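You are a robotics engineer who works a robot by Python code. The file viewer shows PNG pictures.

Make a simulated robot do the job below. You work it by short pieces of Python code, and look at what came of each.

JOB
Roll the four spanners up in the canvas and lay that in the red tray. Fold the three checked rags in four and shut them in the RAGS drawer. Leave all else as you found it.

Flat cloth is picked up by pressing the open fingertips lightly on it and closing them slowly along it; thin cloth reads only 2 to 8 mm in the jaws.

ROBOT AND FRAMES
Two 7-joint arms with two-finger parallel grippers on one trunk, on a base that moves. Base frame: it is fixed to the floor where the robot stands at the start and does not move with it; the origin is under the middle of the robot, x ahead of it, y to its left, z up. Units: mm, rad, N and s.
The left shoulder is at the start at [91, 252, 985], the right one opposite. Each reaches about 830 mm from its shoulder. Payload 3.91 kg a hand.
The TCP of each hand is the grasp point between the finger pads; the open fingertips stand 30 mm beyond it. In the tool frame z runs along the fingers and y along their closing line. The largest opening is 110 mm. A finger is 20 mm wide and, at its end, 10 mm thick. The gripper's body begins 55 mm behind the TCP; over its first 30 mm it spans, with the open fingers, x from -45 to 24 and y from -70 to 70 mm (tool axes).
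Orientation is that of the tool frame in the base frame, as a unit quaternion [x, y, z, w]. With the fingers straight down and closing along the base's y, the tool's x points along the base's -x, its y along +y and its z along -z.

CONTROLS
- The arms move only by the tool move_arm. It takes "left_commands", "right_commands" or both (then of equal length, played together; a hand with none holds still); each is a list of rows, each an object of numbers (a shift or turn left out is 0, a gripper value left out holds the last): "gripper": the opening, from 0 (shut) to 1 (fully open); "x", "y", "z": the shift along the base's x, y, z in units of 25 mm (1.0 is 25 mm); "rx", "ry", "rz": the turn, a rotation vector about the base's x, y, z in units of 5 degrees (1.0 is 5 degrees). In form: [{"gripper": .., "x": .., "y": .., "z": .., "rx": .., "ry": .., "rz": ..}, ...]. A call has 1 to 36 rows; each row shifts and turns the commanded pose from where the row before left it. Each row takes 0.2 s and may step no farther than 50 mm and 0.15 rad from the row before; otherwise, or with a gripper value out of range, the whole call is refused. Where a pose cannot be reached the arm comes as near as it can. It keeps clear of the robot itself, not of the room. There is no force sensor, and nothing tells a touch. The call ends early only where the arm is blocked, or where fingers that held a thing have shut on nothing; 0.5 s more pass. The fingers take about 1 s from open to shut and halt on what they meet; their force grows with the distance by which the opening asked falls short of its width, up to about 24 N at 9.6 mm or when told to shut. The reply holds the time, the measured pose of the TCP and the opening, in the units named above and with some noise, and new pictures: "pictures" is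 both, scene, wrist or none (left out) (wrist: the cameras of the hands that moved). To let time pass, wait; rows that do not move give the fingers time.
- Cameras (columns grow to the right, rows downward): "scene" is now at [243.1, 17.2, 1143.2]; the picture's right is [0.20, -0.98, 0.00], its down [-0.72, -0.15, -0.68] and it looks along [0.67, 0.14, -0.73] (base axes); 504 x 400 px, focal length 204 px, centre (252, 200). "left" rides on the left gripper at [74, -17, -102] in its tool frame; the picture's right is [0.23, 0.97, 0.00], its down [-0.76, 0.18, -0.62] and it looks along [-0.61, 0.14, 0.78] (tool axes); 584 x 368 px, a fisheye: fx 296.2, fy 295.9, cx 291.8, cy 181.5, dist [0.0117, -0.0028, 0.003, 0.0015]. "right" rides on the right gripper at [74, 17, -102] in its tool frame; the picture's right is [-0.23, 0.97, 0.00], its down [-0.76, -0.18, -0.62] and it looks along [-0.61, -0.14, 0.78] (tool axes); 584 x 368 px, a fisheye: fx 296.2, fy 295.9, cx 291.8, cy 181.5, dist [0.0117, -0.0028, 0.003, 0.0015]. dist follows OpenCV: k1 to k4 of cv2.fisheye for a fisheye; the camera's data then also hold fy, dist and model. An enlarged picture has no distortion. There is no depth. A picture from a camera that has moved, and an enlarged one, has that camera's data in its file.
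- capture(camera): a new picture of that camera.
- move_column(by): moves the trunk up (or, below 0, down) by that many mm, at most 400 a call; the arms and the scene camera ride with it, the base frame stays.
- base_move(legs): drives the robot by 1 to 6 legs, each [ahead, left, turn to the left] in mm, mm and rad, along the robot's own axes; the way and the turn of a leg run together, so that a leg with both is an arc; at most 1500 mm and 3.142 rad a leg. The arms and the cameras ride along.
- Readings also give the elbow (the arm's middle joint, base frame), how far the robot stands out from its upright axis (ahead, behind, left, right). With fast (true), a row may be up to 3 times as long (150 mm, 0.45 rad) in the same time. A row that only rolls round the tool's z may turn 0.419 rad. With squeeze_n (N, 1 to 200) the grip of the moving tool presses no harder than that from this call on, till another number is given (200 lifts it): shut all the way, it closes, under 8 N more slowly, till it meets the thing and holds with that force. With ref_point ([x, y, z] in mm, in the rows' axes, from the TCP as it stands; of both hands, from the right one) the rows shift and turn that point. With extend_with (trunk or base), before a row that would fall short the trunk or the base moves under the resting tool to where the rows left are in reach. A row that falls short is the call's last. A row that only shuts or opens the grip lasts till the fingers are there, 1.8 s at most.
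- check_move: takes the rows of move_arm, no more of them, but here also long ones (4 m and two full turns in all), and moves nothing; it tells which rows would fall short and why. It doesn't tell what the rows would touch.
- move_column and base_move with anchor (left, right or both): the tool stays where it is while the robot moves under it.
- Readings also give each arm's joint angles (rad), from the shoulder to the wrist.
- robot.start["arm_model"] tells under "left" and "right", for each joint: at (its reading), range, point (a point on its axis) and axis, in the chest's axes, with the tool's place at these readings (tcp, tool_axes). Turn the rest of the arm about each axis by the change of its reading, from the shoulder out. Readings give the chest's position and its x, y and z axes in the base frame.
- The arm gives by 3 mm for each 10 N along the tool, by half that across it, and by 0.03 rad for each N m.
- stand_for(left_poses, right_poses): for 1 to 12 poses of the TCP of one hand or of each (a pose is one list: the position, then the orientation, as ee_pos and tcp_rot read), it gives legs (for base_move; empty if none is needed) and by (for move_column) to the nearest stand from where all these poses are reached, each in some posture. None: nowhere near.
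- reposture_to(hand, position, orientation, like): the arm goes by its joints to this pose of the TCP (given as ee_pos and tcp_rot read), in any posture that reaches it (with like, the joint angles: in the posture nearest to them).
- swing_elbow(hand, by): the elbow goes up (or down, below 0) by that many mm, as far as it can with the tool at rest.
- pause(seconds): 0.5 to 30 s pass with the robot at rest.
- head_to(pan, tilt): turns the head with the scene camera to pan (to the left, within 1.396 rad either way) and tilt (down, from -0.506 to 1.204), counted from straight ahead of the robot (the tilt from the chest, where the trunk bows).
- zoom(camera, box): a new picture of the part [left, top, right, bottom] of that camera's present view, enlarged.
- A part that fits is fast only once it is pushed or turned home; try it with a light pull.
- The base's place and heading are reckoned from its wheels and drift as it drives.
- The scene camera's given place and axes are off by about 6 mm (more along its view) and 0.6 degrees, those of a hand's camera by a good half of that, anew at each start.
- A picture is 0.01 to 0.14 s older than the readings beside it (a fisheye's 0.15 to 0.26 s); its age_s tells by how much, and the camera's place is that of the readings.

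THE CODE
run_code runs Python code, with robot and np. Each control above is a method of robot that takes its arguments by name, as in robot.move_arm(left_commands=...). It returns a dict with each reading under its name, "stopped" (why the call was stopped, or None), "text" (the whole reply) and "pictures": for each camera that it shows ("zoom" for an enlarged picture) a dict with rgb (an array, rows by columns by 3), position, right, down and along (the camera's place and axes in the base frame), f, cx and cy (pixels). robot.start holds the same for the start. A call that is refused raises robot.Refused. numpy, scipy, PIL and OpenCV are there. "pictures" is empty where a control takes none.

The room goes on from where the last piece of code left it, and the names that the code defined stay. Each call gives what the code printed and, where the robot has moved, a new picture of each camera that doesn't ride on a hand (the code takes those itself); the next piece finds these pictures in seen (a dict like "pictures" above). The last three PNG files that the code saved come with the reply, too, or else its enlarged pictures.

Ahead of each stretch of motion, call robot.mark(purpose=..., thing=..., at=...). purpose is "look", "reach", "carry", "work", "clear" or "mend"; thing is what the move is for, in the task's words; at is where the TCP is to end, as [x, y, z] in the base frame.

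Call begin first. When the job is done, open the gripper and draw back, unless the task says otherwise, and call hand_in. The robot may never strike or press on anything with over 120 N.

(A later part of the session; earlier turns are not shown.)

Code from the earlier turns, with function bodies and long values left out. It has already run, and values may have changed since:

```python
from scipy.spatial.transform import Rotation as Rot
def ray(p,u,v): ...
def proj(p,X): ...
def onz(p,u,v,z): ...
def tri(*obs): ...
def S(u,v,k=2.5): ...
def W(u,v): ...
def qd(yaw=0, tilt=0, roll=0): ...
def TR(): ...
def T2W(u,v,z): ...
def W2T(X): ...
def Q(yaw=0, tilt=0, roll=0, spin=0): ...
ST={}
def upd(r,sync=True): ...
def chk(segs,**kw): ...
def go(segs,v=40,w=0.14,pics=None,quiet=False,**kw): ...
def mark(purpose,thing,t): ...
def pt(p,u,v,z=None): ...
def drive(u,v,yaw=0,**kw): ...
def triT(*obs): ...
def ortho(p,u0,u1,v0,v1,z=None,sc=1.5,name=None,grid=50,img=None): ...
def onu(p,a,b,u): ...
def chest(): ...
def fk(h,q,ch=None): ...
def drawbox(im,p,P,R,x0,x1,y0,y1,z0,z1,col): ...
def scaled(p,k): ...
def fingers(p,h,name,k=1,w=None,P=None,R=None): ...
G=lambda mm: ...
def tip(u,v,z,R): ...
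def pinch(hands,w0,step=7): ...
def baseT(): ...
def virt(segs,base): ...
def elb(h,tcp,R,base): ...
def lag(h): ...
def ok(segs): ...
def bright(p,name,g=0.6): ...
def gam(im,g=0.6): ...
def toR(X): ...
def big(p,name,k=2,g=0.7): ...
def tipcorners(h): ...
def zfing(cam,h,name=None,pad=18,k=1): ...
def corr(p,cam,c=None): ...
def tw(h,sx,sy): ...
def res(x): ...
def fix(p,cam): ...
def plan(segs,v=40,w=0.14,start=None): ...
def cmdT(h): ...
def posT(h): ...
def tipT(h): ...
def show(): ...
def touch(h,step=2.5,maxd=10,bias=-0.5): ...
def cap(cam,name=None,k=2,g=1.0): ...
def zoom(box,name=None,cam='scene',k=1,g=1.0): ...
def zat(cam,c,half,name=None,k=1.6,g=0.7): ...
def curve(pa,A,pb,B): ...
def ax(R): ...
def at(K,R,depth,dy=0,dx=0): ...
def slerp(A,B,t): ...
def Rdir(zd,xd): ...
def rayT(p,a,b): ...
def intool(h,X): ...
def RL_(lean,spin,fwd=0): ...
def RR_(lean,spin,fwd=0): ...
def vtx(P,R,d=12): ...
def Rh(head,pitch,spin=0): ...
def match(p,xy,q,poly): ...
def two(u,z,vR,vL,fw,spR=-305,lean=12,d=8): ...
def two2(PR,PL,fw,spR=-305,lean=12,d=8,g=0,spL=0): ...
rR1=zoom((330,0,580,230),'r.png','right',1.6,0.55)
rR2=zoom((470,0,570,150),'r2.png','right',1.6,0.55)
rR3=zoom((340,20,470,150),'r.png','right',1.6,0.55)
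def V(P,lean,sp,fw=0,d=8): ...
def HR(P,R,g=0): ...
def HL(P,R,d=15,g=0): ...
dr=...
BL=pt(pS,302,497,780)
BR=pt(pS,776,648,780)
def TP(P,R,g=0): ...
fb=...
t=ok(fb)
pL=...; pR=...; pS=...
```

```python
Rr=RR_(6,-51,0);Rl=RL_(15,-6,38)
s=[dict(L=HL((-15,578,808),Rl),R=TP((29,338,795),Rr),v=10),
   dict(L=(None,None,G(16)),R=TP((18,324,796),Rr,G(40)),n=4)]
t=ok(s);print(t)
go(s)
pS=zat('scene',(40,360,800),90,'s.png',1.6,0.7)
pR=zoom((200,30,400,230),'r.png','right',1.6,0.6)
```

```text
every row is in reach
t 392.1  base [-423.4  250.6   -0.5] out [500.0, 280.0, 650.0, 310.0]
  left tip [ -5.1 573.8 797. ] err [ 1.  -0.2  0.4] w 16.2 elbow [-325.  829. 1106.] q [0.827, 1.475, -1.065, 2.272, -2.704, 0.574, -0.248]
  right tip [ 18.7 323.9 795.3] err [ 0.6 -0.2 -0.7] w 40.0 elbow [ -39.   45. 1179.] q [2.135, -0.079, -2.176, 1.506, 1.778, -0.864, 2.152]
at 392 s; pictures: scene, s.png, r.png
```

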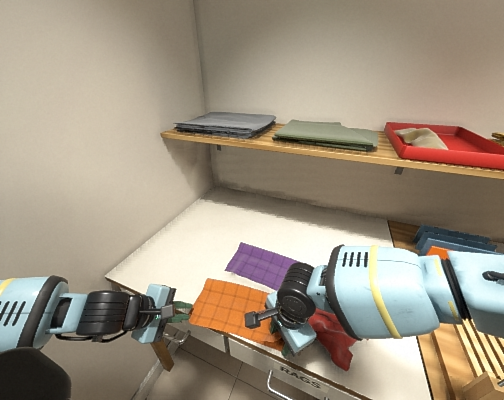

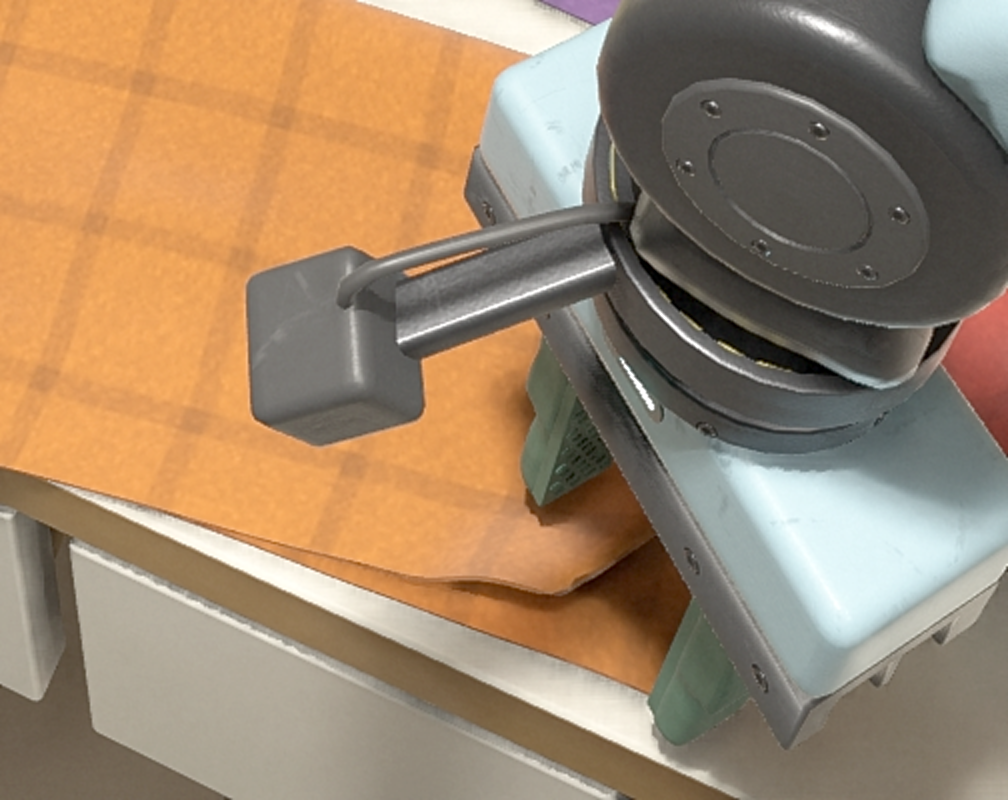

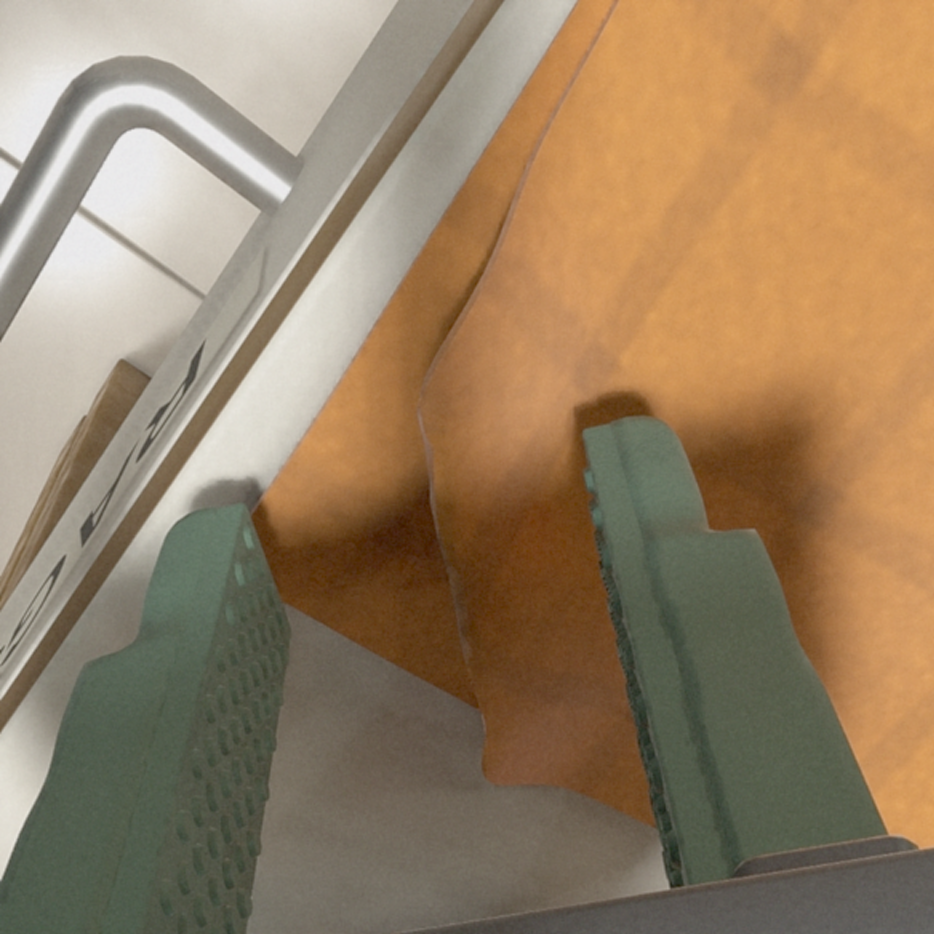

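```python
Rl=RL_(15,-6,38)
bl=at((-15,578,811),Rl,-12)
Rl2=Rh(-70,35);Rr2=RR_(15,-150,5)
segs=[dict(L=(bl,Rl,G(18)),R=TP((18,322,825),RR_(6,-55,0),G(42)),v=14),
      dict(L=TP((-20,600,870),RL_(25,0,25),G(28)),R=TP((60,290,900),RR_(10,-100,0),G(46)),v=30),
      dict(L=TP((20,560,940),Rl2,G(28)),R=TP((140,240,900),Rr2,G(46)),v=30)]
t=ok(segs);print(t)
if t.startswith('every'):
    mark('clear','orange rag',segs[-1]['R'][0])
    go(segs,v=22)
    pS=zat('scene',(90,350,800),260,'s.png',1.6,0.7)
    pR=cap('right','r.png',2,0.7)
    pL=cap('left','l.png',2,0.7)
```

```text
every row is in reach
t 396.5  base [-423.4  250.6   -0.5] out [620.0, 280.0, 650.0, 390.0]
  left tip [ 19.8 559.5 939.4] err [-0.  -0.3 -0.7] w 27.7 elbow [-324.  832. 1134.] q [0.97, 1.524, -0.78, 1.963, -0.782, 0.81, -1.251]
  right tip [140.9 239.6 899.7] err [ 0.9 -0.4 -0.3] w 46.0 elbow [ -43.  -71. 1183.] q [2.122, 0.283, -1.883, 1.424, 1.777, -1.042, 0.017]
at 397 s; pictures: scene, s.png, r.png, l.png
```

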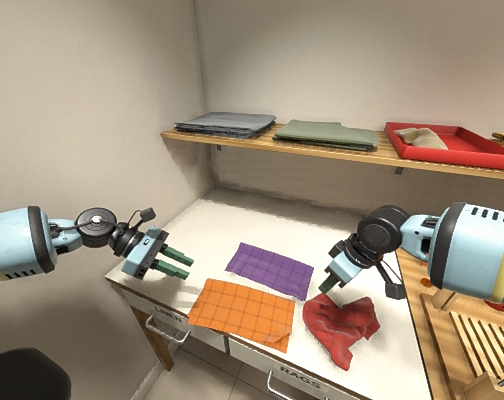

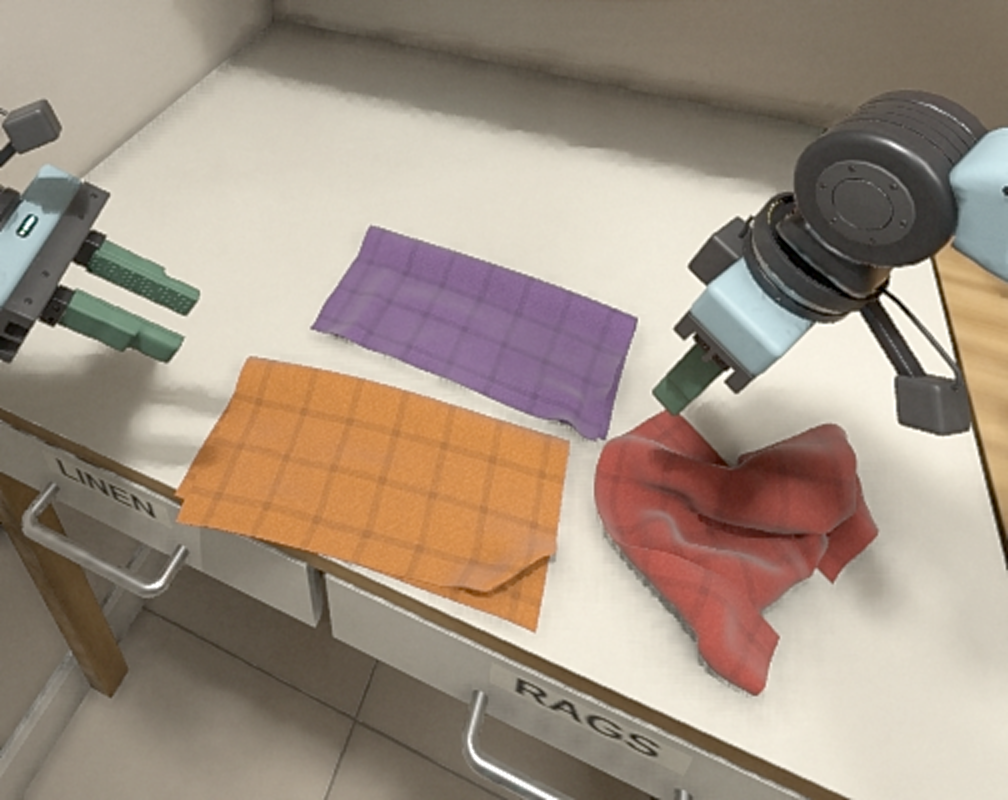

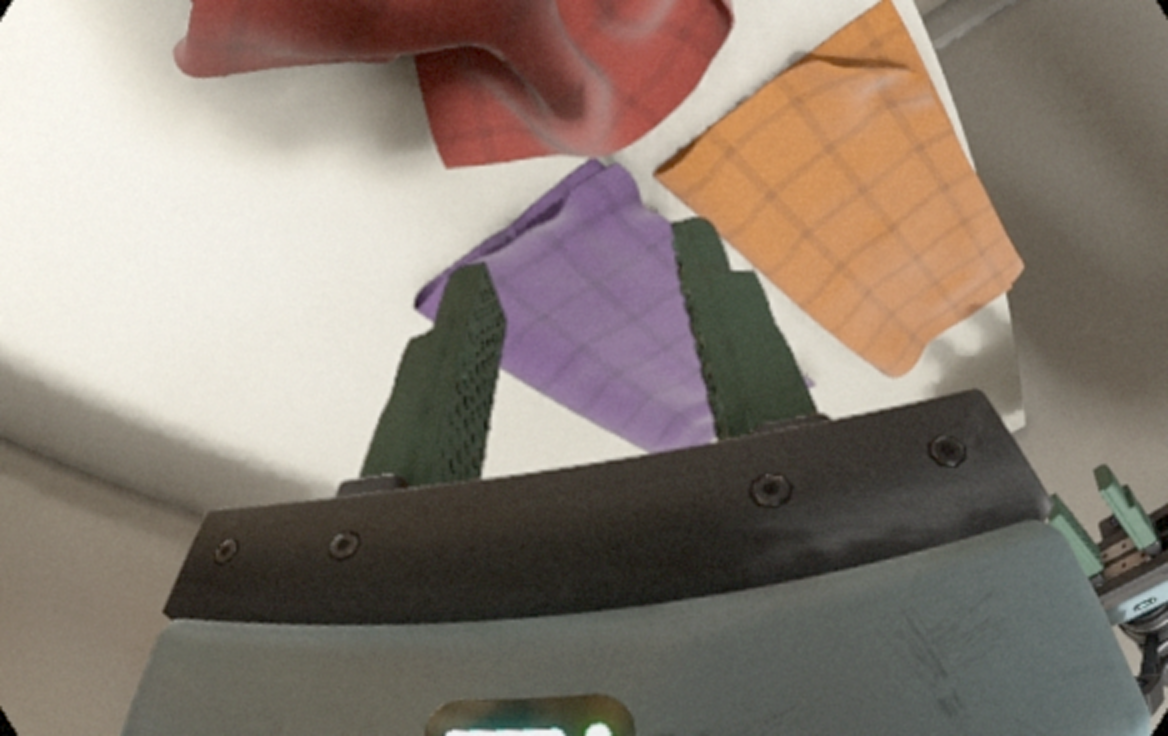

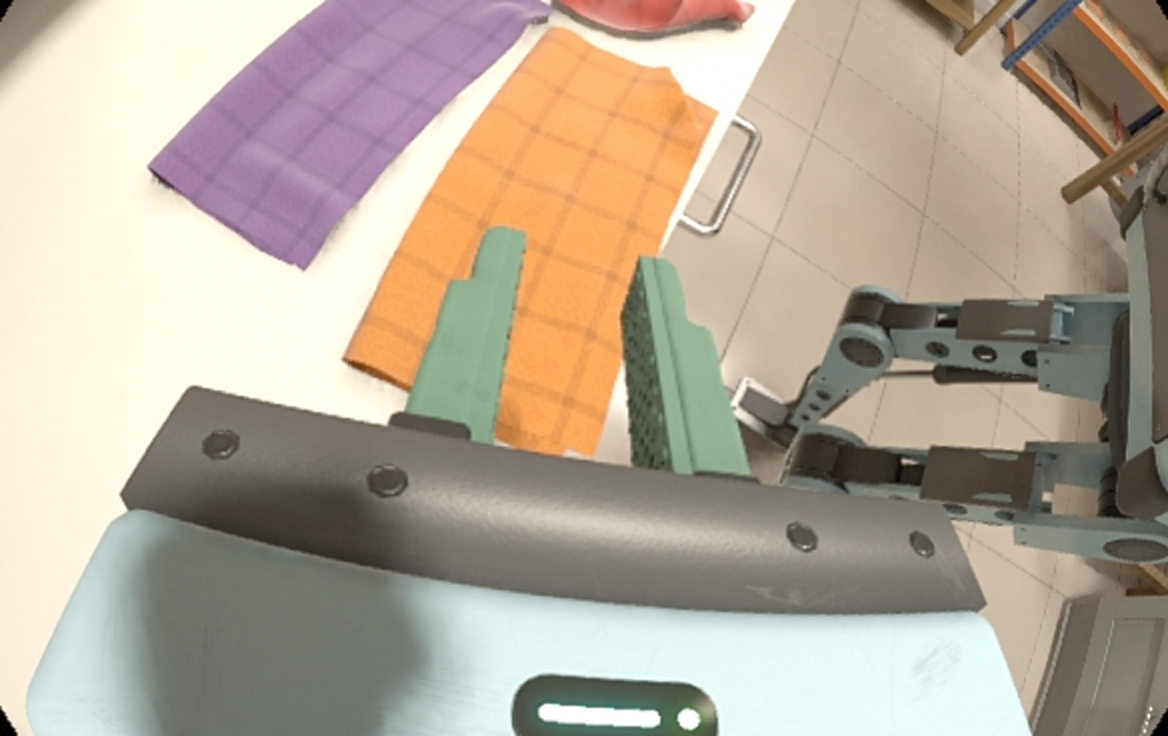

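```python
rS=zat('scene',(100,160,795),110,'s.png',1.6,0.6)
kS=zoom((400,240,504,400),'s2.png','scene',2,0.7)
oE=zoom((400,0,520,100),'r.png','right',1.6,0.6)
```

```text
at 397 s; pictures: s.png, s2.png, r.png
```

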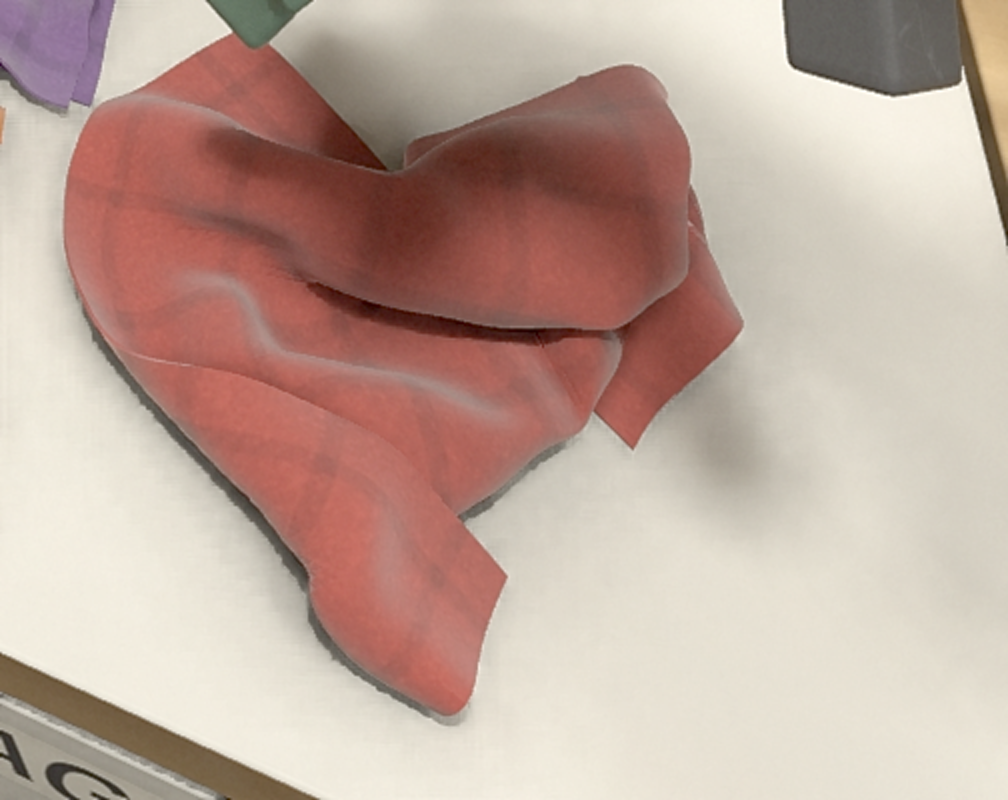

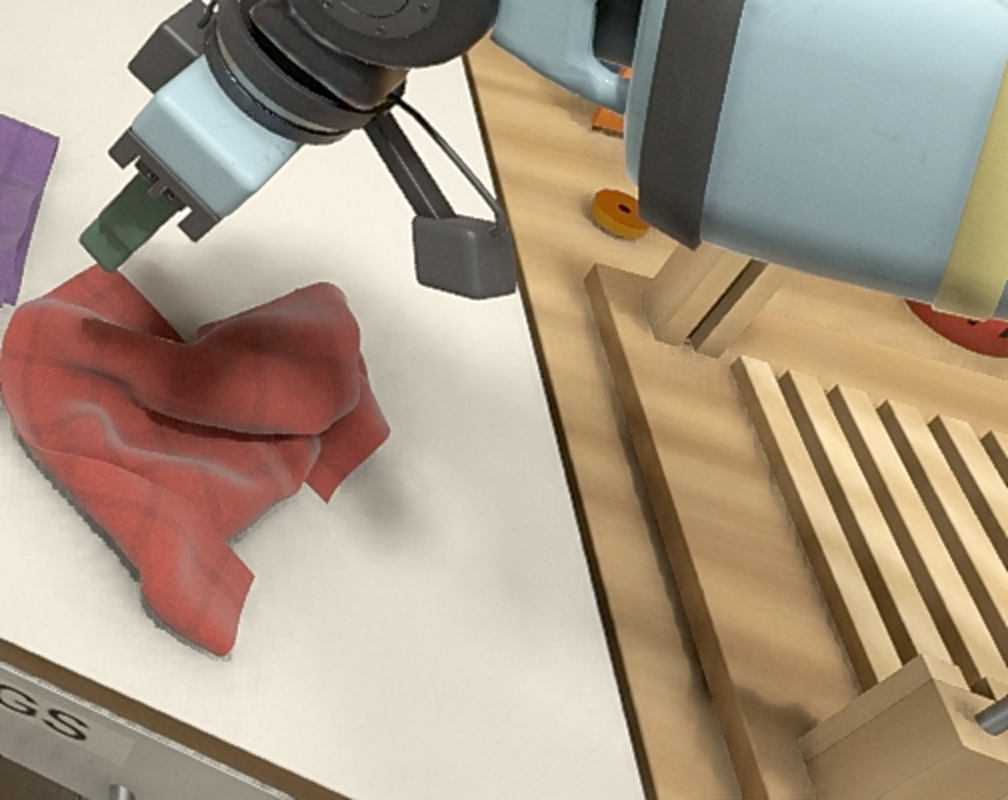

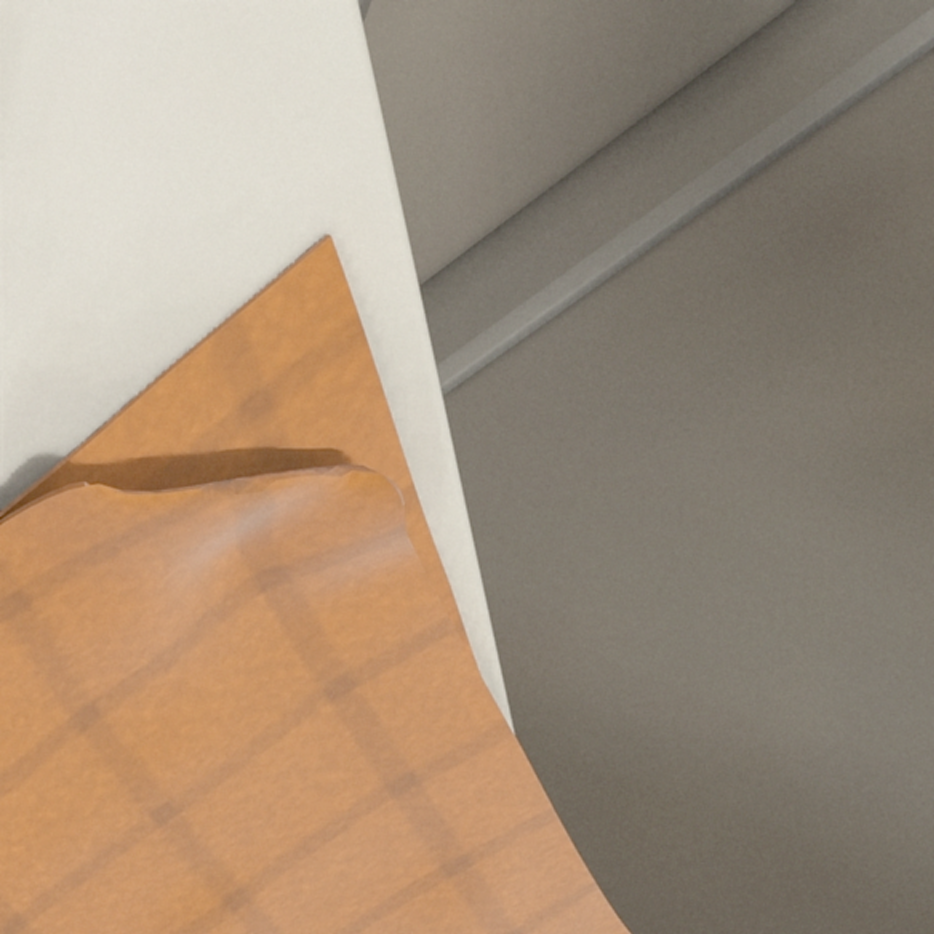

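```python
print('C3',triT((rS,507,576),(rR1,397,856)))
print('C2',triT((rS,633,449),(rR1,468,766)),triT((rS,633,449),(rR2,261,870)))
for z in (780,790,800): print(z,pt(rS,507,576,z),pt(rS,470,700,z),pt(rS,440,495,z))
print('kit base',pt(kS,584,282,778),pt(kS,735,800,778),'post foot',pt(kS,655,338,795),pt(kS,800,745,795),pt(kS,925,657,900))
zL=zoom((330,0,400,50),'l.png','left',1.6,0.6)
```

```text
C3 (array([ 60.5, 157.9, 785. ]), [0.0, 0.0])
C2 (array([110.2, 123.1, 780.9]), [0.5, 0.5]) (array([109.9, 123.1, 781.7]), [0.7, 0.7])
780 [ 63.1 156.7 780. ] [ 29.8 165.6 780. ] [ 76.9 173.9 780. ]
790 [ 57.9 159.1 790. ] [ 25.2 167.8 790. ] [ 71.5 176.  790. ]
800 [ 52.7 161.4 800. ] [ 20.6 170.1 800. ] [ 66.1 178.1 800. ]
kit base [302.2 -25.7 778. ] [ 54.6 -23.9 778. ] post foot [261.5 -43.7 795. ] [ 76.8 -45.1 795. ] [ 64.7 -31.2 900. ]
at 397 s; pictures: l.png
```

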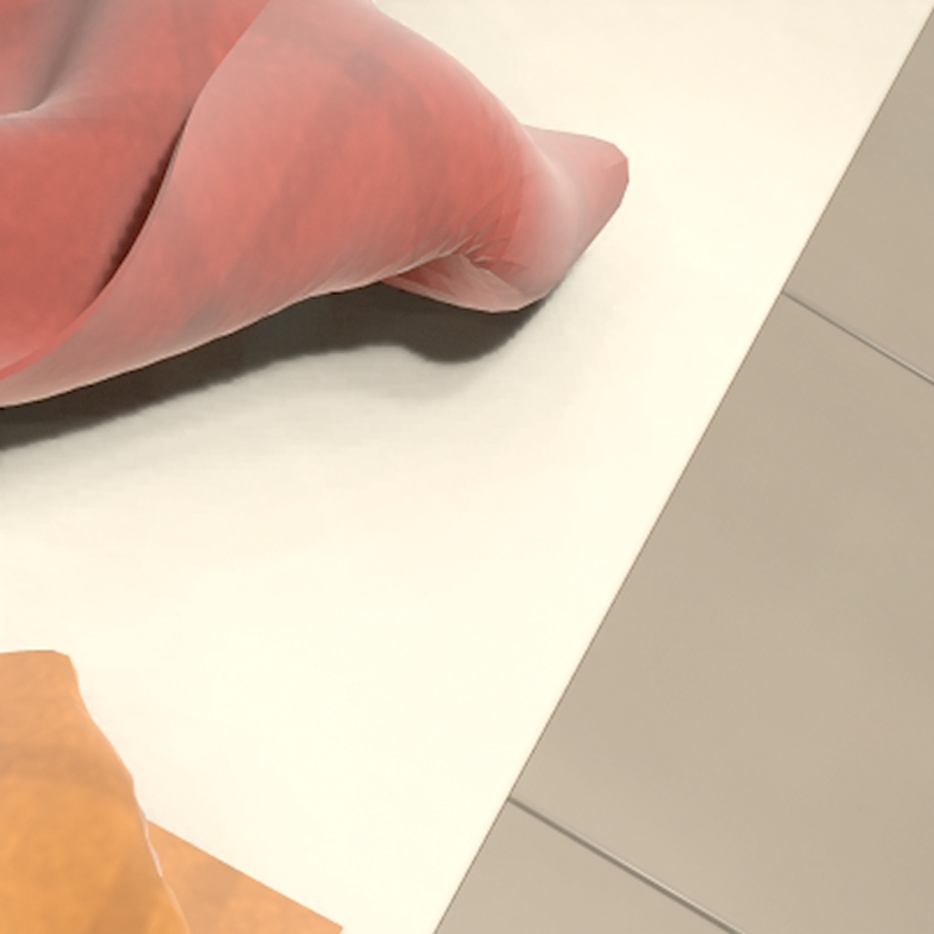

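```python
zR=zoom((180,20,320,120),'r.png','right',1.6,0.6)
C1=pt(pR,444,168,780.6);print(C1,pt(pR,415,60,781),pt(pR,540,155,781))
hd=np.radians(9); b=-np.array([np.cos(hd),np.sin(hd)]); f=np.array([-np.sin(hd),np.cos(hd)])
ln=18
Rp=TR()*Rot.from_euler('z',9,degrees=True)*TR().inv()*RR_(ln,-180,0)
print(ax(Rp).round(2))
c=C1[:2]+28*b+9.3*f; zt=779.5+10*np.sin(np.radians(ln))
s=[dict(R=TP((c[0],c[1]-6,zt+45),Rp,G(46)),v=25),dict(R=TP((c[0],c[1]-2,zt+12),Rp,G(46)),v=17),dict(R=TP((c[0],c[1],zt),Rp,G(46)),v=6)]
print(c,zt,ok(s))
```

```text
[205.5 237.5 780.6] [172.4 194.  781. ] [171.5 264.5 781. ]
[[ 0.15 -0.94 -0.31]
 [-0.99 -0.16  0.  ]
 [-0.05  0.31 -0.95]]
[176.38988594 242.30533655] 782.5901699437495 every row is in reach
at 397 s; pictures: scene, r.png
```

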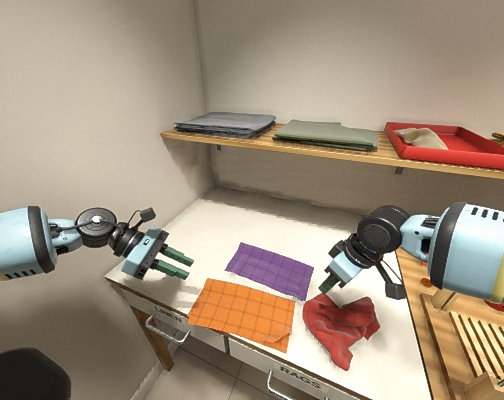

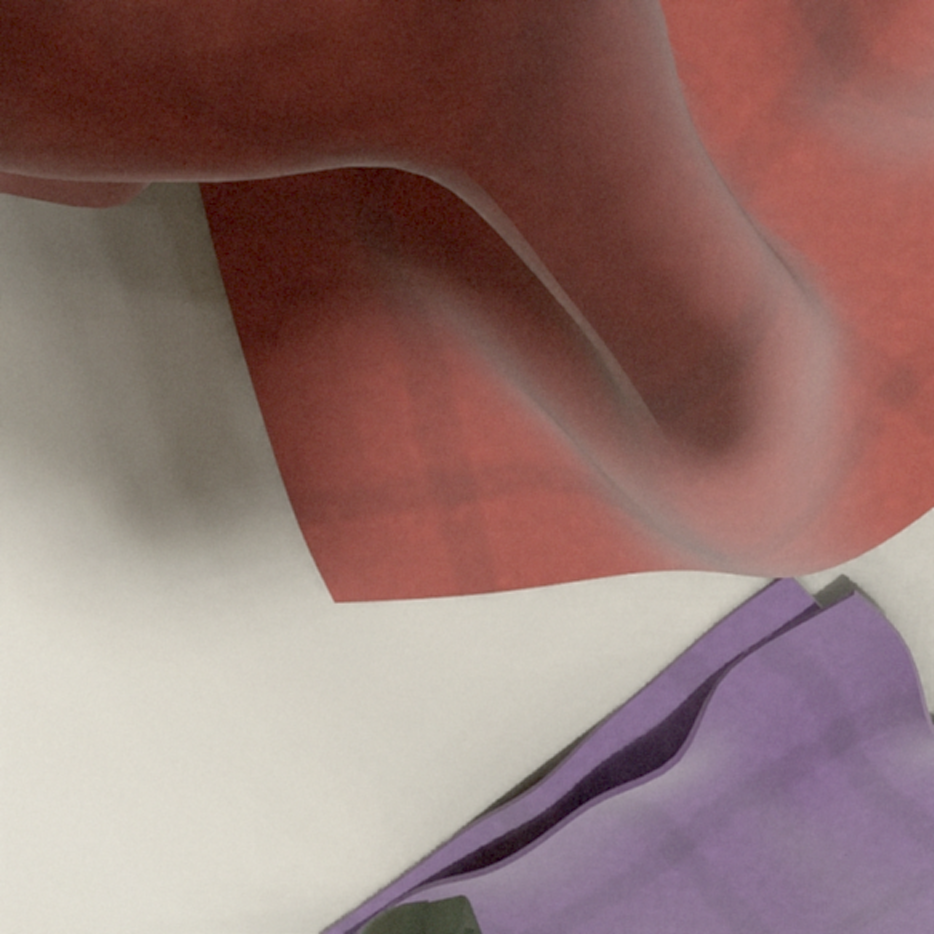

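```python
print('tip',triT((zR,335,602),(rR3,317,268)))
print('cross',triT((zR,455,490),(rR3,330,455)))
print('edge L',match(rR3,(130,585),zR,[(335,602),(480,593),(650,571),(800,576),(870,552)]))
print('edge L2',match(rR3,(85,650),zR,[(335,602),(480,593),(650,571),(800,576),(870,552),(934,508)]))
print('ridge',match(rR3,(330,590),zR,[(380,265),(520,385),(620,490),(700,550)]))
print('edge R',match(rR3,(635,420),zR,[(335,602),(290,490),(240,330),(200,185)]))
```

```text
tip (array([205.8, 239.4, 779.4]), [0.3, 0.3])
cross (array([178.9, 239.4, 781.8]), [0.2, 0.2])
edge L (np.float64(0.2), array([164.3, 270.5, 784.4]), array([688., 572.]))
edge L2 (np.float64(0.3), array([155.8, 278.1, 786.1]), array([762., 575.]))
ridge (np.float64(0.1), array([158.8, 241.6, 790.8]), array([570., 438.]))
edge R (np.float64(0.0), array([174.4, 203.5, 802.8]), array([250., 362.]))
at 397 s; pictures: none, as the robot has not moved
```

```python
def pinch2(hands,w0,n=12):
    # slow close in timed rows (a hair of downward shift keeps each row at 0.2 s)
    s1=dict(n=n); s2={}
    for h in hands:
        p=np.array(cmdT({'L':'left','R':'right'}[h]))
        s1[h]=(tuple(p-[0,0,0.3]),None,G(13)); s2[h]=(None,None,0)
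    t0=ST['clock']; go([s1,s2],quiet=True)
    print('pinch',[(h,ST[{'L':'left','R':'right'}[h]+'_gripper_width']) for h in hands],'dt',ST['clock']-t0)
C1=np.array([205.7,239.0]); c=C1+28*b+9.3*f
s=[dict(R=TP((c[0],c[1]-6,zt+45),Rp,G(46)),v=25),dict(R=TP((c[0],c[1]-2,zt+12),Rp,G(46)),v=17),dict(R=TP((c[0],c[1],zt+0.3),Rp,G(46)),v=6)]
mark('reach','red rag corner',s[-1]['R'][0])
go(s);print('lag',lag('right'))
zR0=zoom((200,30,400,230),'r0.png','right',1.6,0.6)
if lag('right')>0.8:
    pinch2('R',46)
    zR=zoom((200,30,400,230),'r.png','right',1.6,0.6)
```

```text
t 398.7  base [-423.4  250.6   -0.5] out [670.0, 280.0, 650.0, 340.0]
  left tip [ 20.3 559.8 940. ] err [ 0.4 -0.1 -0.1] w 27.7 elbow [-324.  832. 1133.] q [0.974, 1.525, -0.778, 1.965, -0.78, 0.812, -1.25]
  right tip [177.6 243.5 785.1] err [ 1.1 -0.3  2.2] w 46.0 elbow [ -41.  -11. 1085.] q [1.824, 0.106, -1.806, 0.883, 1.874, -1.087, -1.052]
lag 2.1781345673960004
pinch [('R', 2.4)] dt 14.699999999999989
at 413 s; pictures: scene, r0.png, r.png
```

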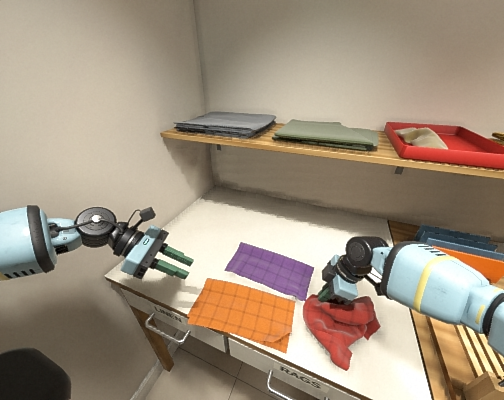

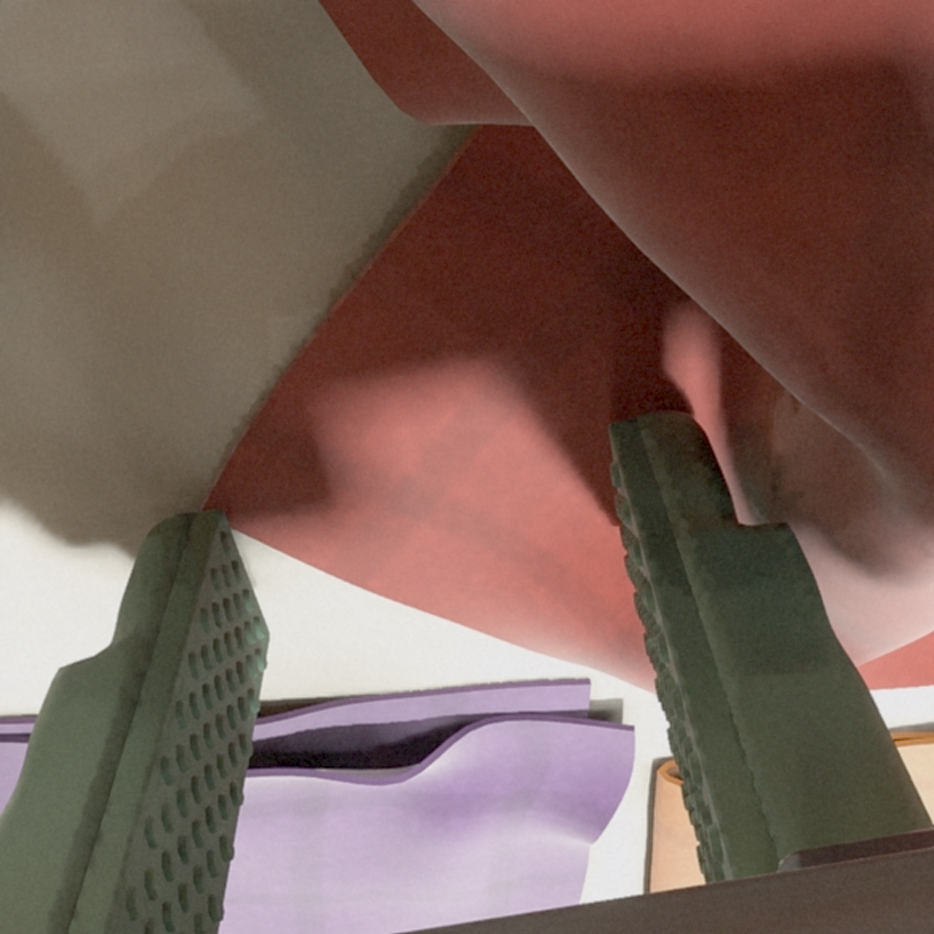

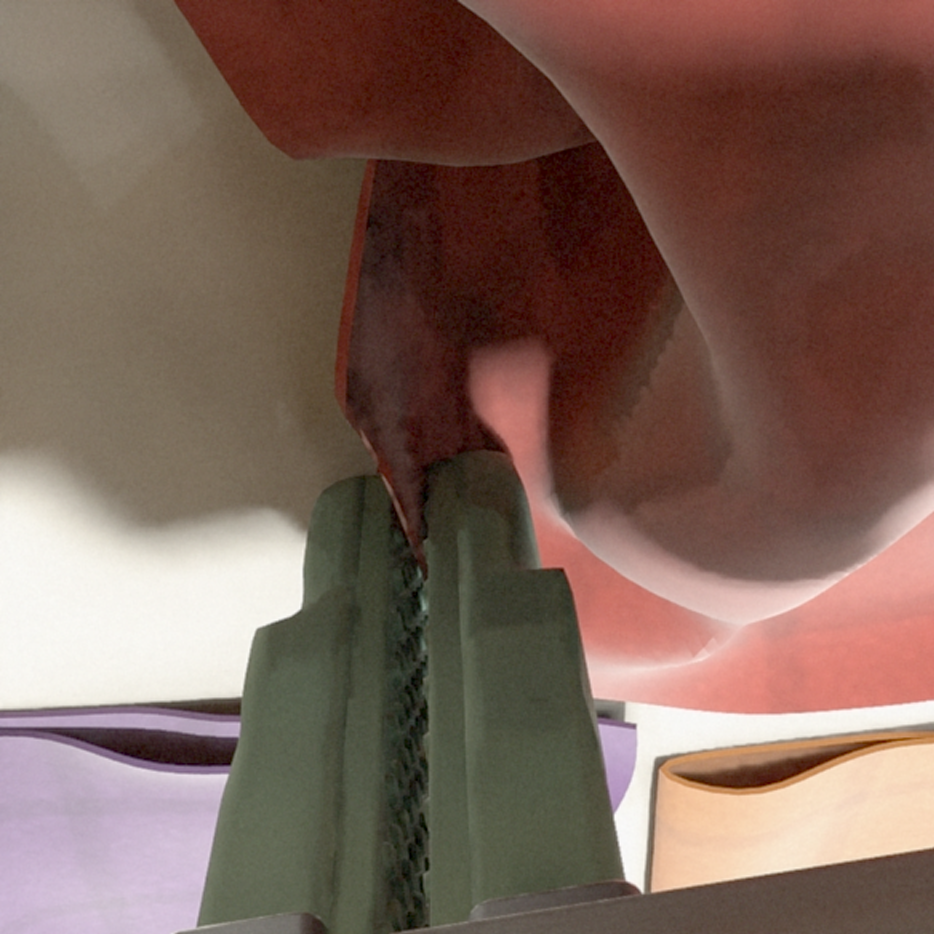

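```python
Rl=Rh(-75,15)
s=[dict(R=V((170,232,830),16,-189,0),v=18),dict(R=V((145,205,950),12,-188,2)),
   dict(R=V((120,215,1090),8,-185,4),L=TP((50,520,955),Rh(-72,25),G(28))),
   dict(R=V((100,280,1192),5,-180,5),L=TP((75,460,965),Rl,G(28)))]
t=ok(s);print(t)
if t.startswith('every'):
    mark('carry','red rag: lift it by its corner',s[-1]['R'][0])
    go(s,v=30)
    pS=zat('scene',(100,290,1030),210,'s.png',1.6,0.6)
    pL=cap('left','l.png',2,0.7)
    pR=cap('right','r.png',2,0.7)
```

```text
every row is in reach
t 417.6  base [-423.4  250.6   -0.5] out [570.0, 280.0, 620.0, 320.0]
  left tip [ 75.8 459.3 964.6] err [ 0.7 -0.7 -0.5] w 27.7 elbow [-257.  798. 1045.] q [1.059, 1.171, -0.799, 1.831, -0.67, 0.785, -1.37]
  right tip [ 101.7  280.  1183.9] err [ 1.  -0.8 -0.1] w 2.4 elbow [ -83.    5. 1328.] q [2.562, 0.058, -1.66, 1.127, 2.063, -1.635, -0.49]
at 420 s; pictures: scene, s.png, l.png, r.png
```

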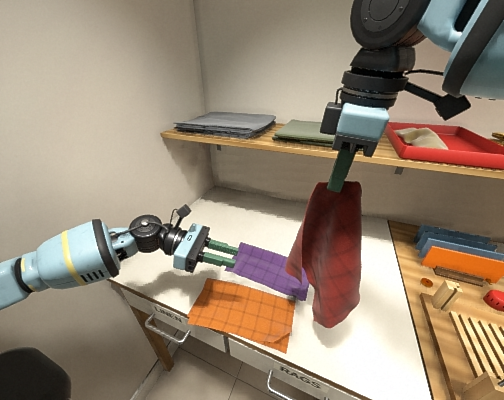

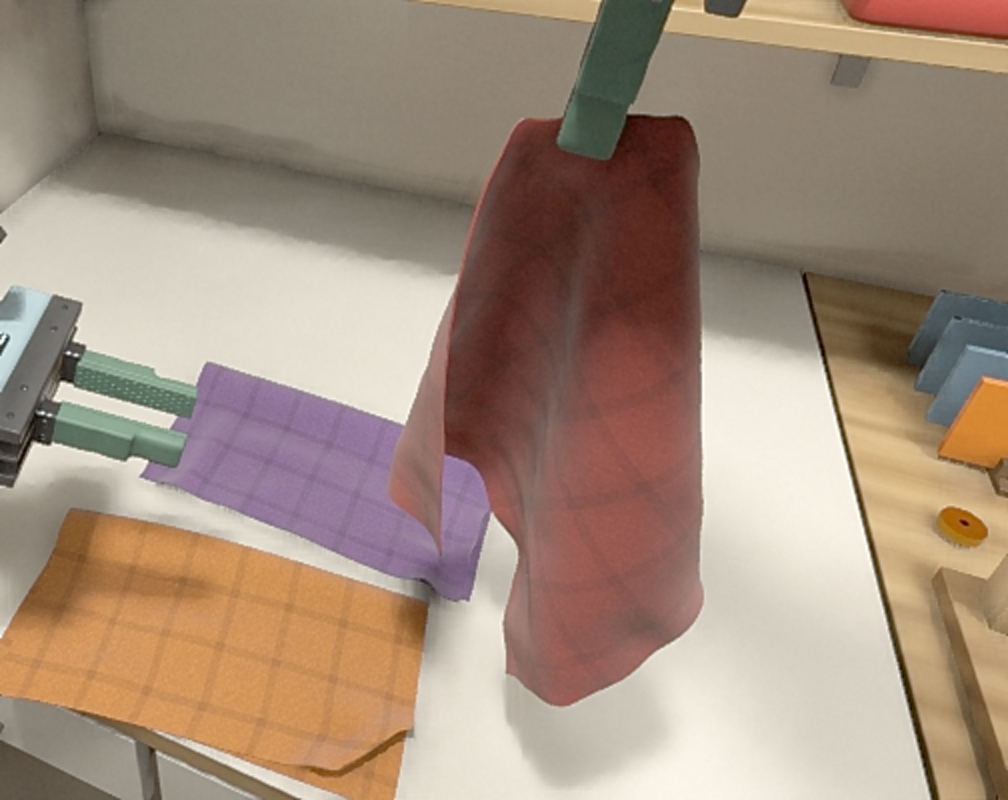

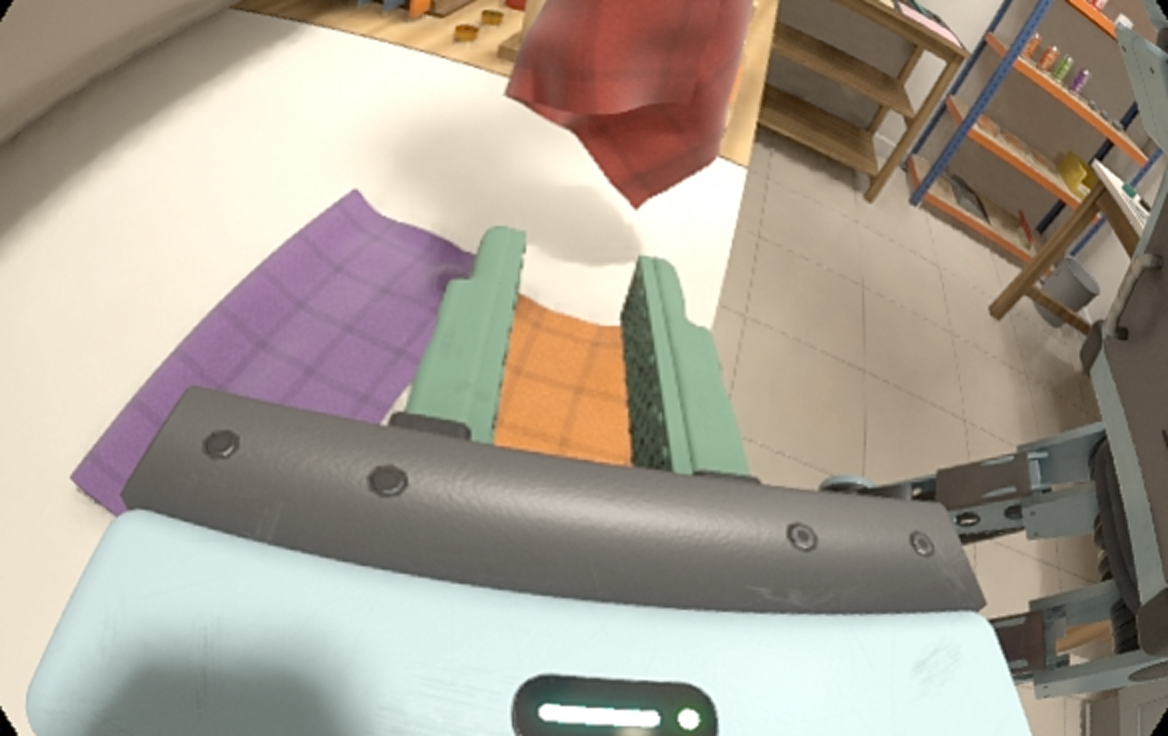

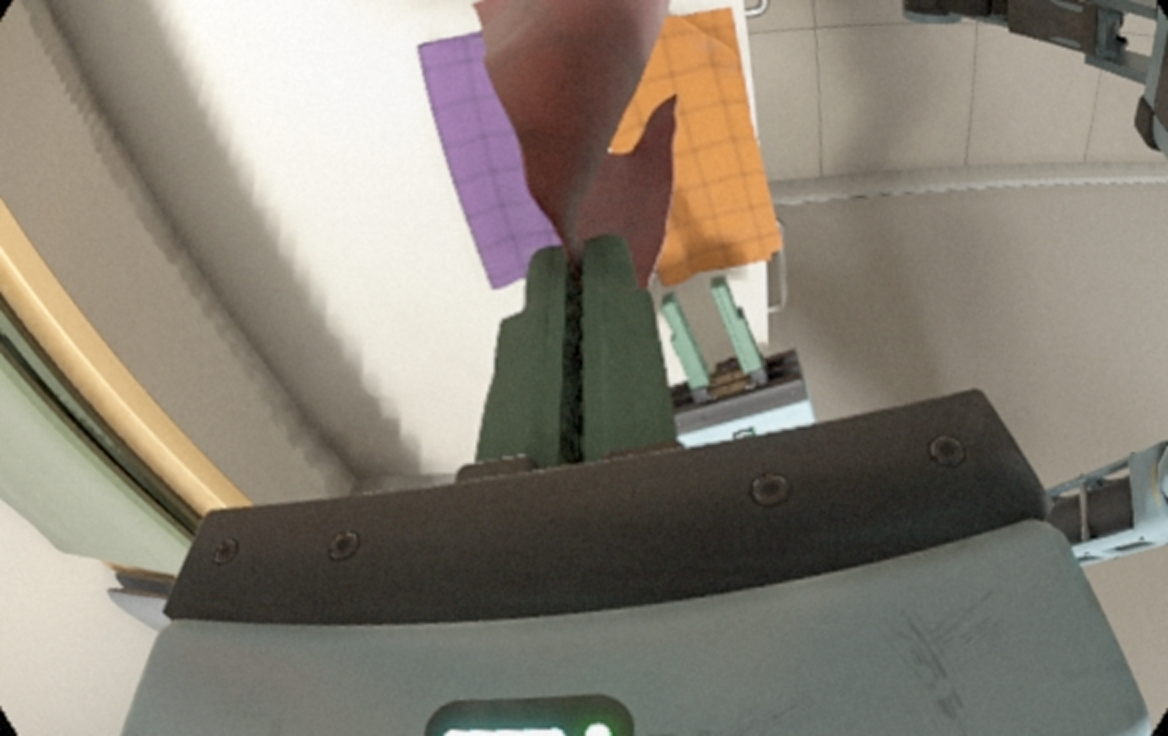

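```python
pS=zat('scene',(100,290,990),150,'s.png',1.6,0.55)
zL=zoom((235,0,395,115),'l.png','left',1.6,0.55)
zR=zoom((220,0,360,150),'r.png','right',1.6,0.55)
```

```text
at 424 s; pictures: s.png, l.png, r.png
```

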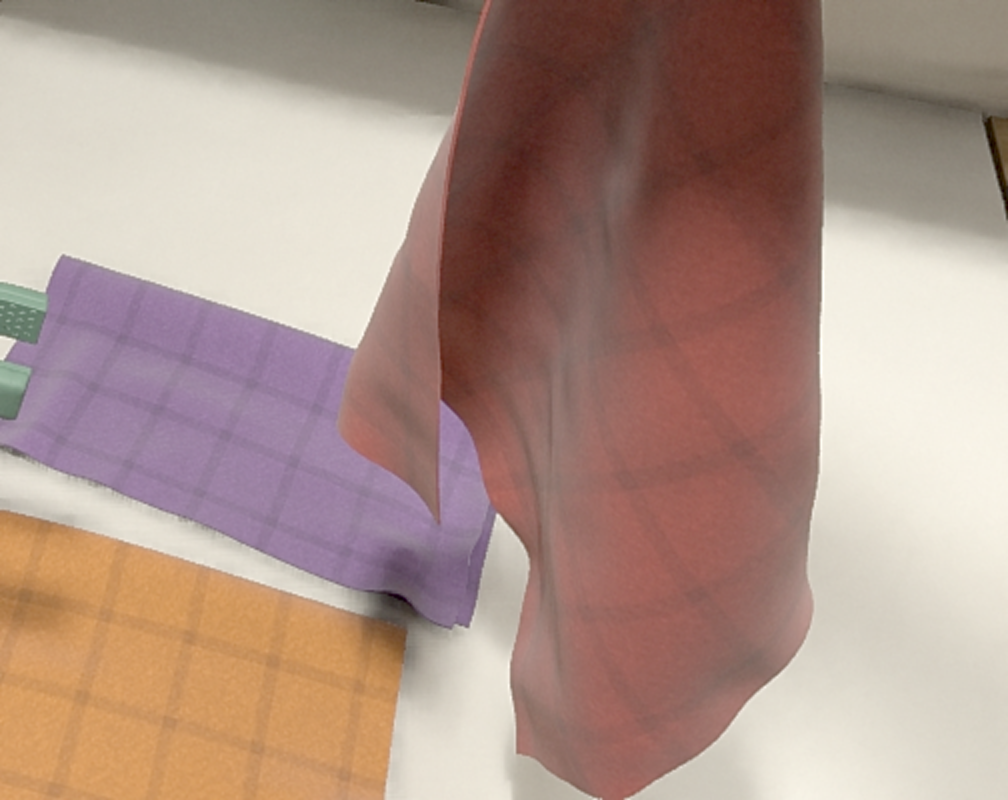

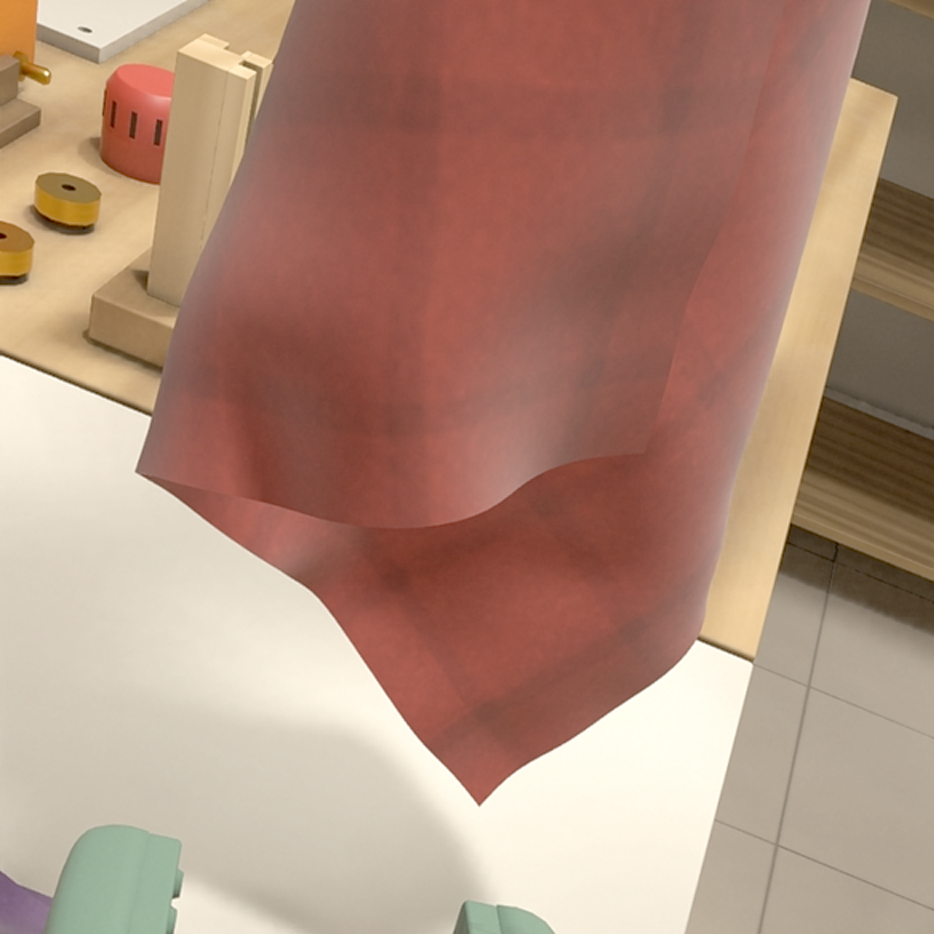

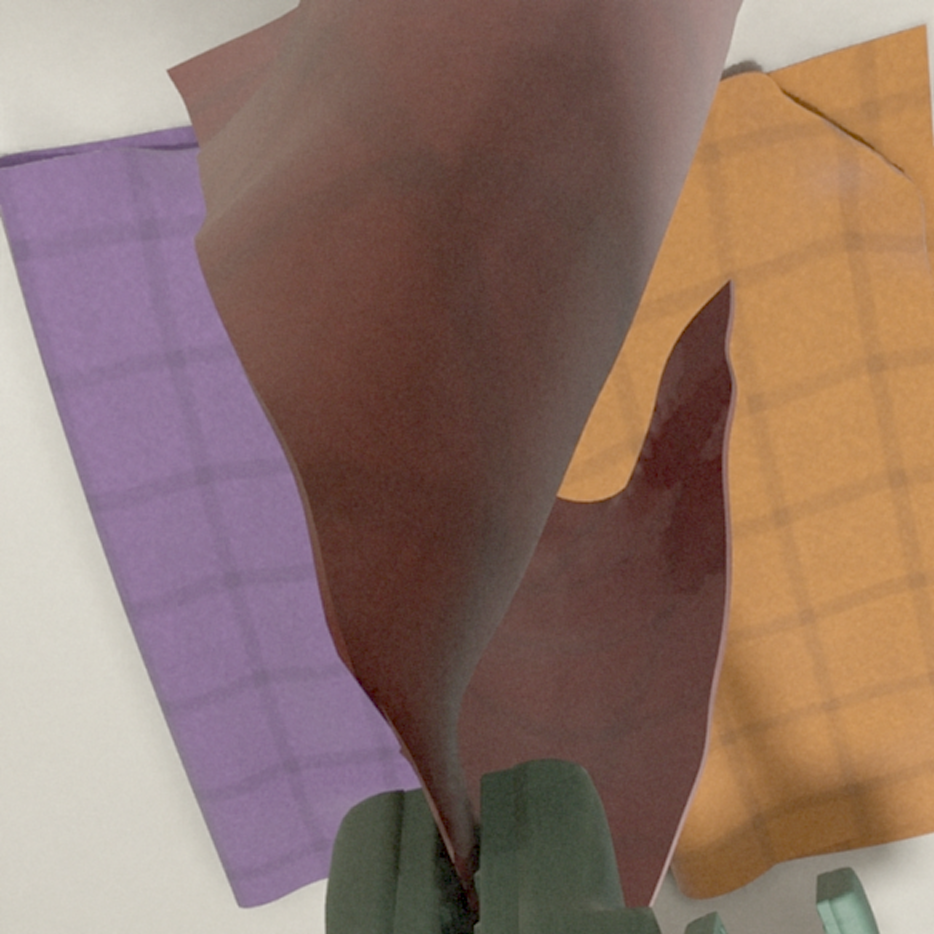

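```python
X,e=triT((pS,439,524),(zL,645,452),(zR,731,282));print(X,e)
bl=[(645,452),(590,455),(545,468),(500,505),(460,522),(400,528),(330,520),(240,496),(137,470)]
for xy in [(425,497),(400,476),(370,460),(340,430)]: print(xy,match(pS,xy,zL,bl))
el=[(645,452),(665,380),(690,295),(720,230),(770,60)]
for xy in [(439,470),(440,400),(440,300)]: print(xy,match(pS,xy,zL,el))
print('low',triT((pS,517,752),(zL,479,805)))
```

```text
[ 66.6 303.1 957.3] [2.0, 3.4, 1.7]
(425, 497) (np.float64(0.0), array([ 98.2, 311.2, 931.7]), array([412., 527.]))
(400, 476) (np.float64(0.0), array([100.7, 321.5, 935.7]), array([390., 527.]))
(370, 460) (np.float64(0.0), array([ 98.3, 333. , 942.1]), array([393., 527.]))
(340, 430) (np.float64(0.0), array([103. , 346.2, 947.3]), array([351., 522.]))
(439, 470) (np.float64(0.0), array([ 65.8, 306.3, 987.8]), array([706., 259.]))
(440, 400) (np.float64(1.0), array([  68.6,  310.2, 1015.3]), array([770.,  60.]))
(440, 300) (np.float64(15.6), array([  78.5,  318.9, 1028.1]), array([770.,  60.]))
low (array([ 69.3, 260.3, 842.9]), [0.5, 0.5])
at 424 s; pictures: none, as the robot has not moved
```

```python
Rl=Rh(-78,13)
s=[dict(R=V((92,285,1192),5,-70,5),L=TP((112,385,968),Rl,G(28)))]
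t=ok(s);print(t)
if t.startswith('every'):
    mark('reach','red rag, second corner',(120,340,960))
    go(s,v=30,w=0.12)
    pS=zat('scene',(115,310,985),110,'s.png',1.6,0.55)
    zL=zoom((215,0,395,150),'l.png','left',1.6,0.55)
```

```text
every row is in reach
t 428.1  base [-423.4  250.6   -0.5] out [580.0, 280.0, 590.0, 310.0]
  left tip [112.2 385.5 967.4] err [ 0.3  0.6 -0.7] w 27.7 elbow [-196.  755. 1016.] q [1.229, 0.942, -0.918, 1.721, -0.792, 0.773, -1.269]
  right tip [  93.4  286.2 1183.7] err [ 0.7  0.5 -0.3] w 2.5 elbow [-102.   12. 1354.] q [2.677, 0.033, -1.836, 1.148, 2.239, -1.534, 1.391]
at 430 s; pictures: scene, s.png, l.png
```

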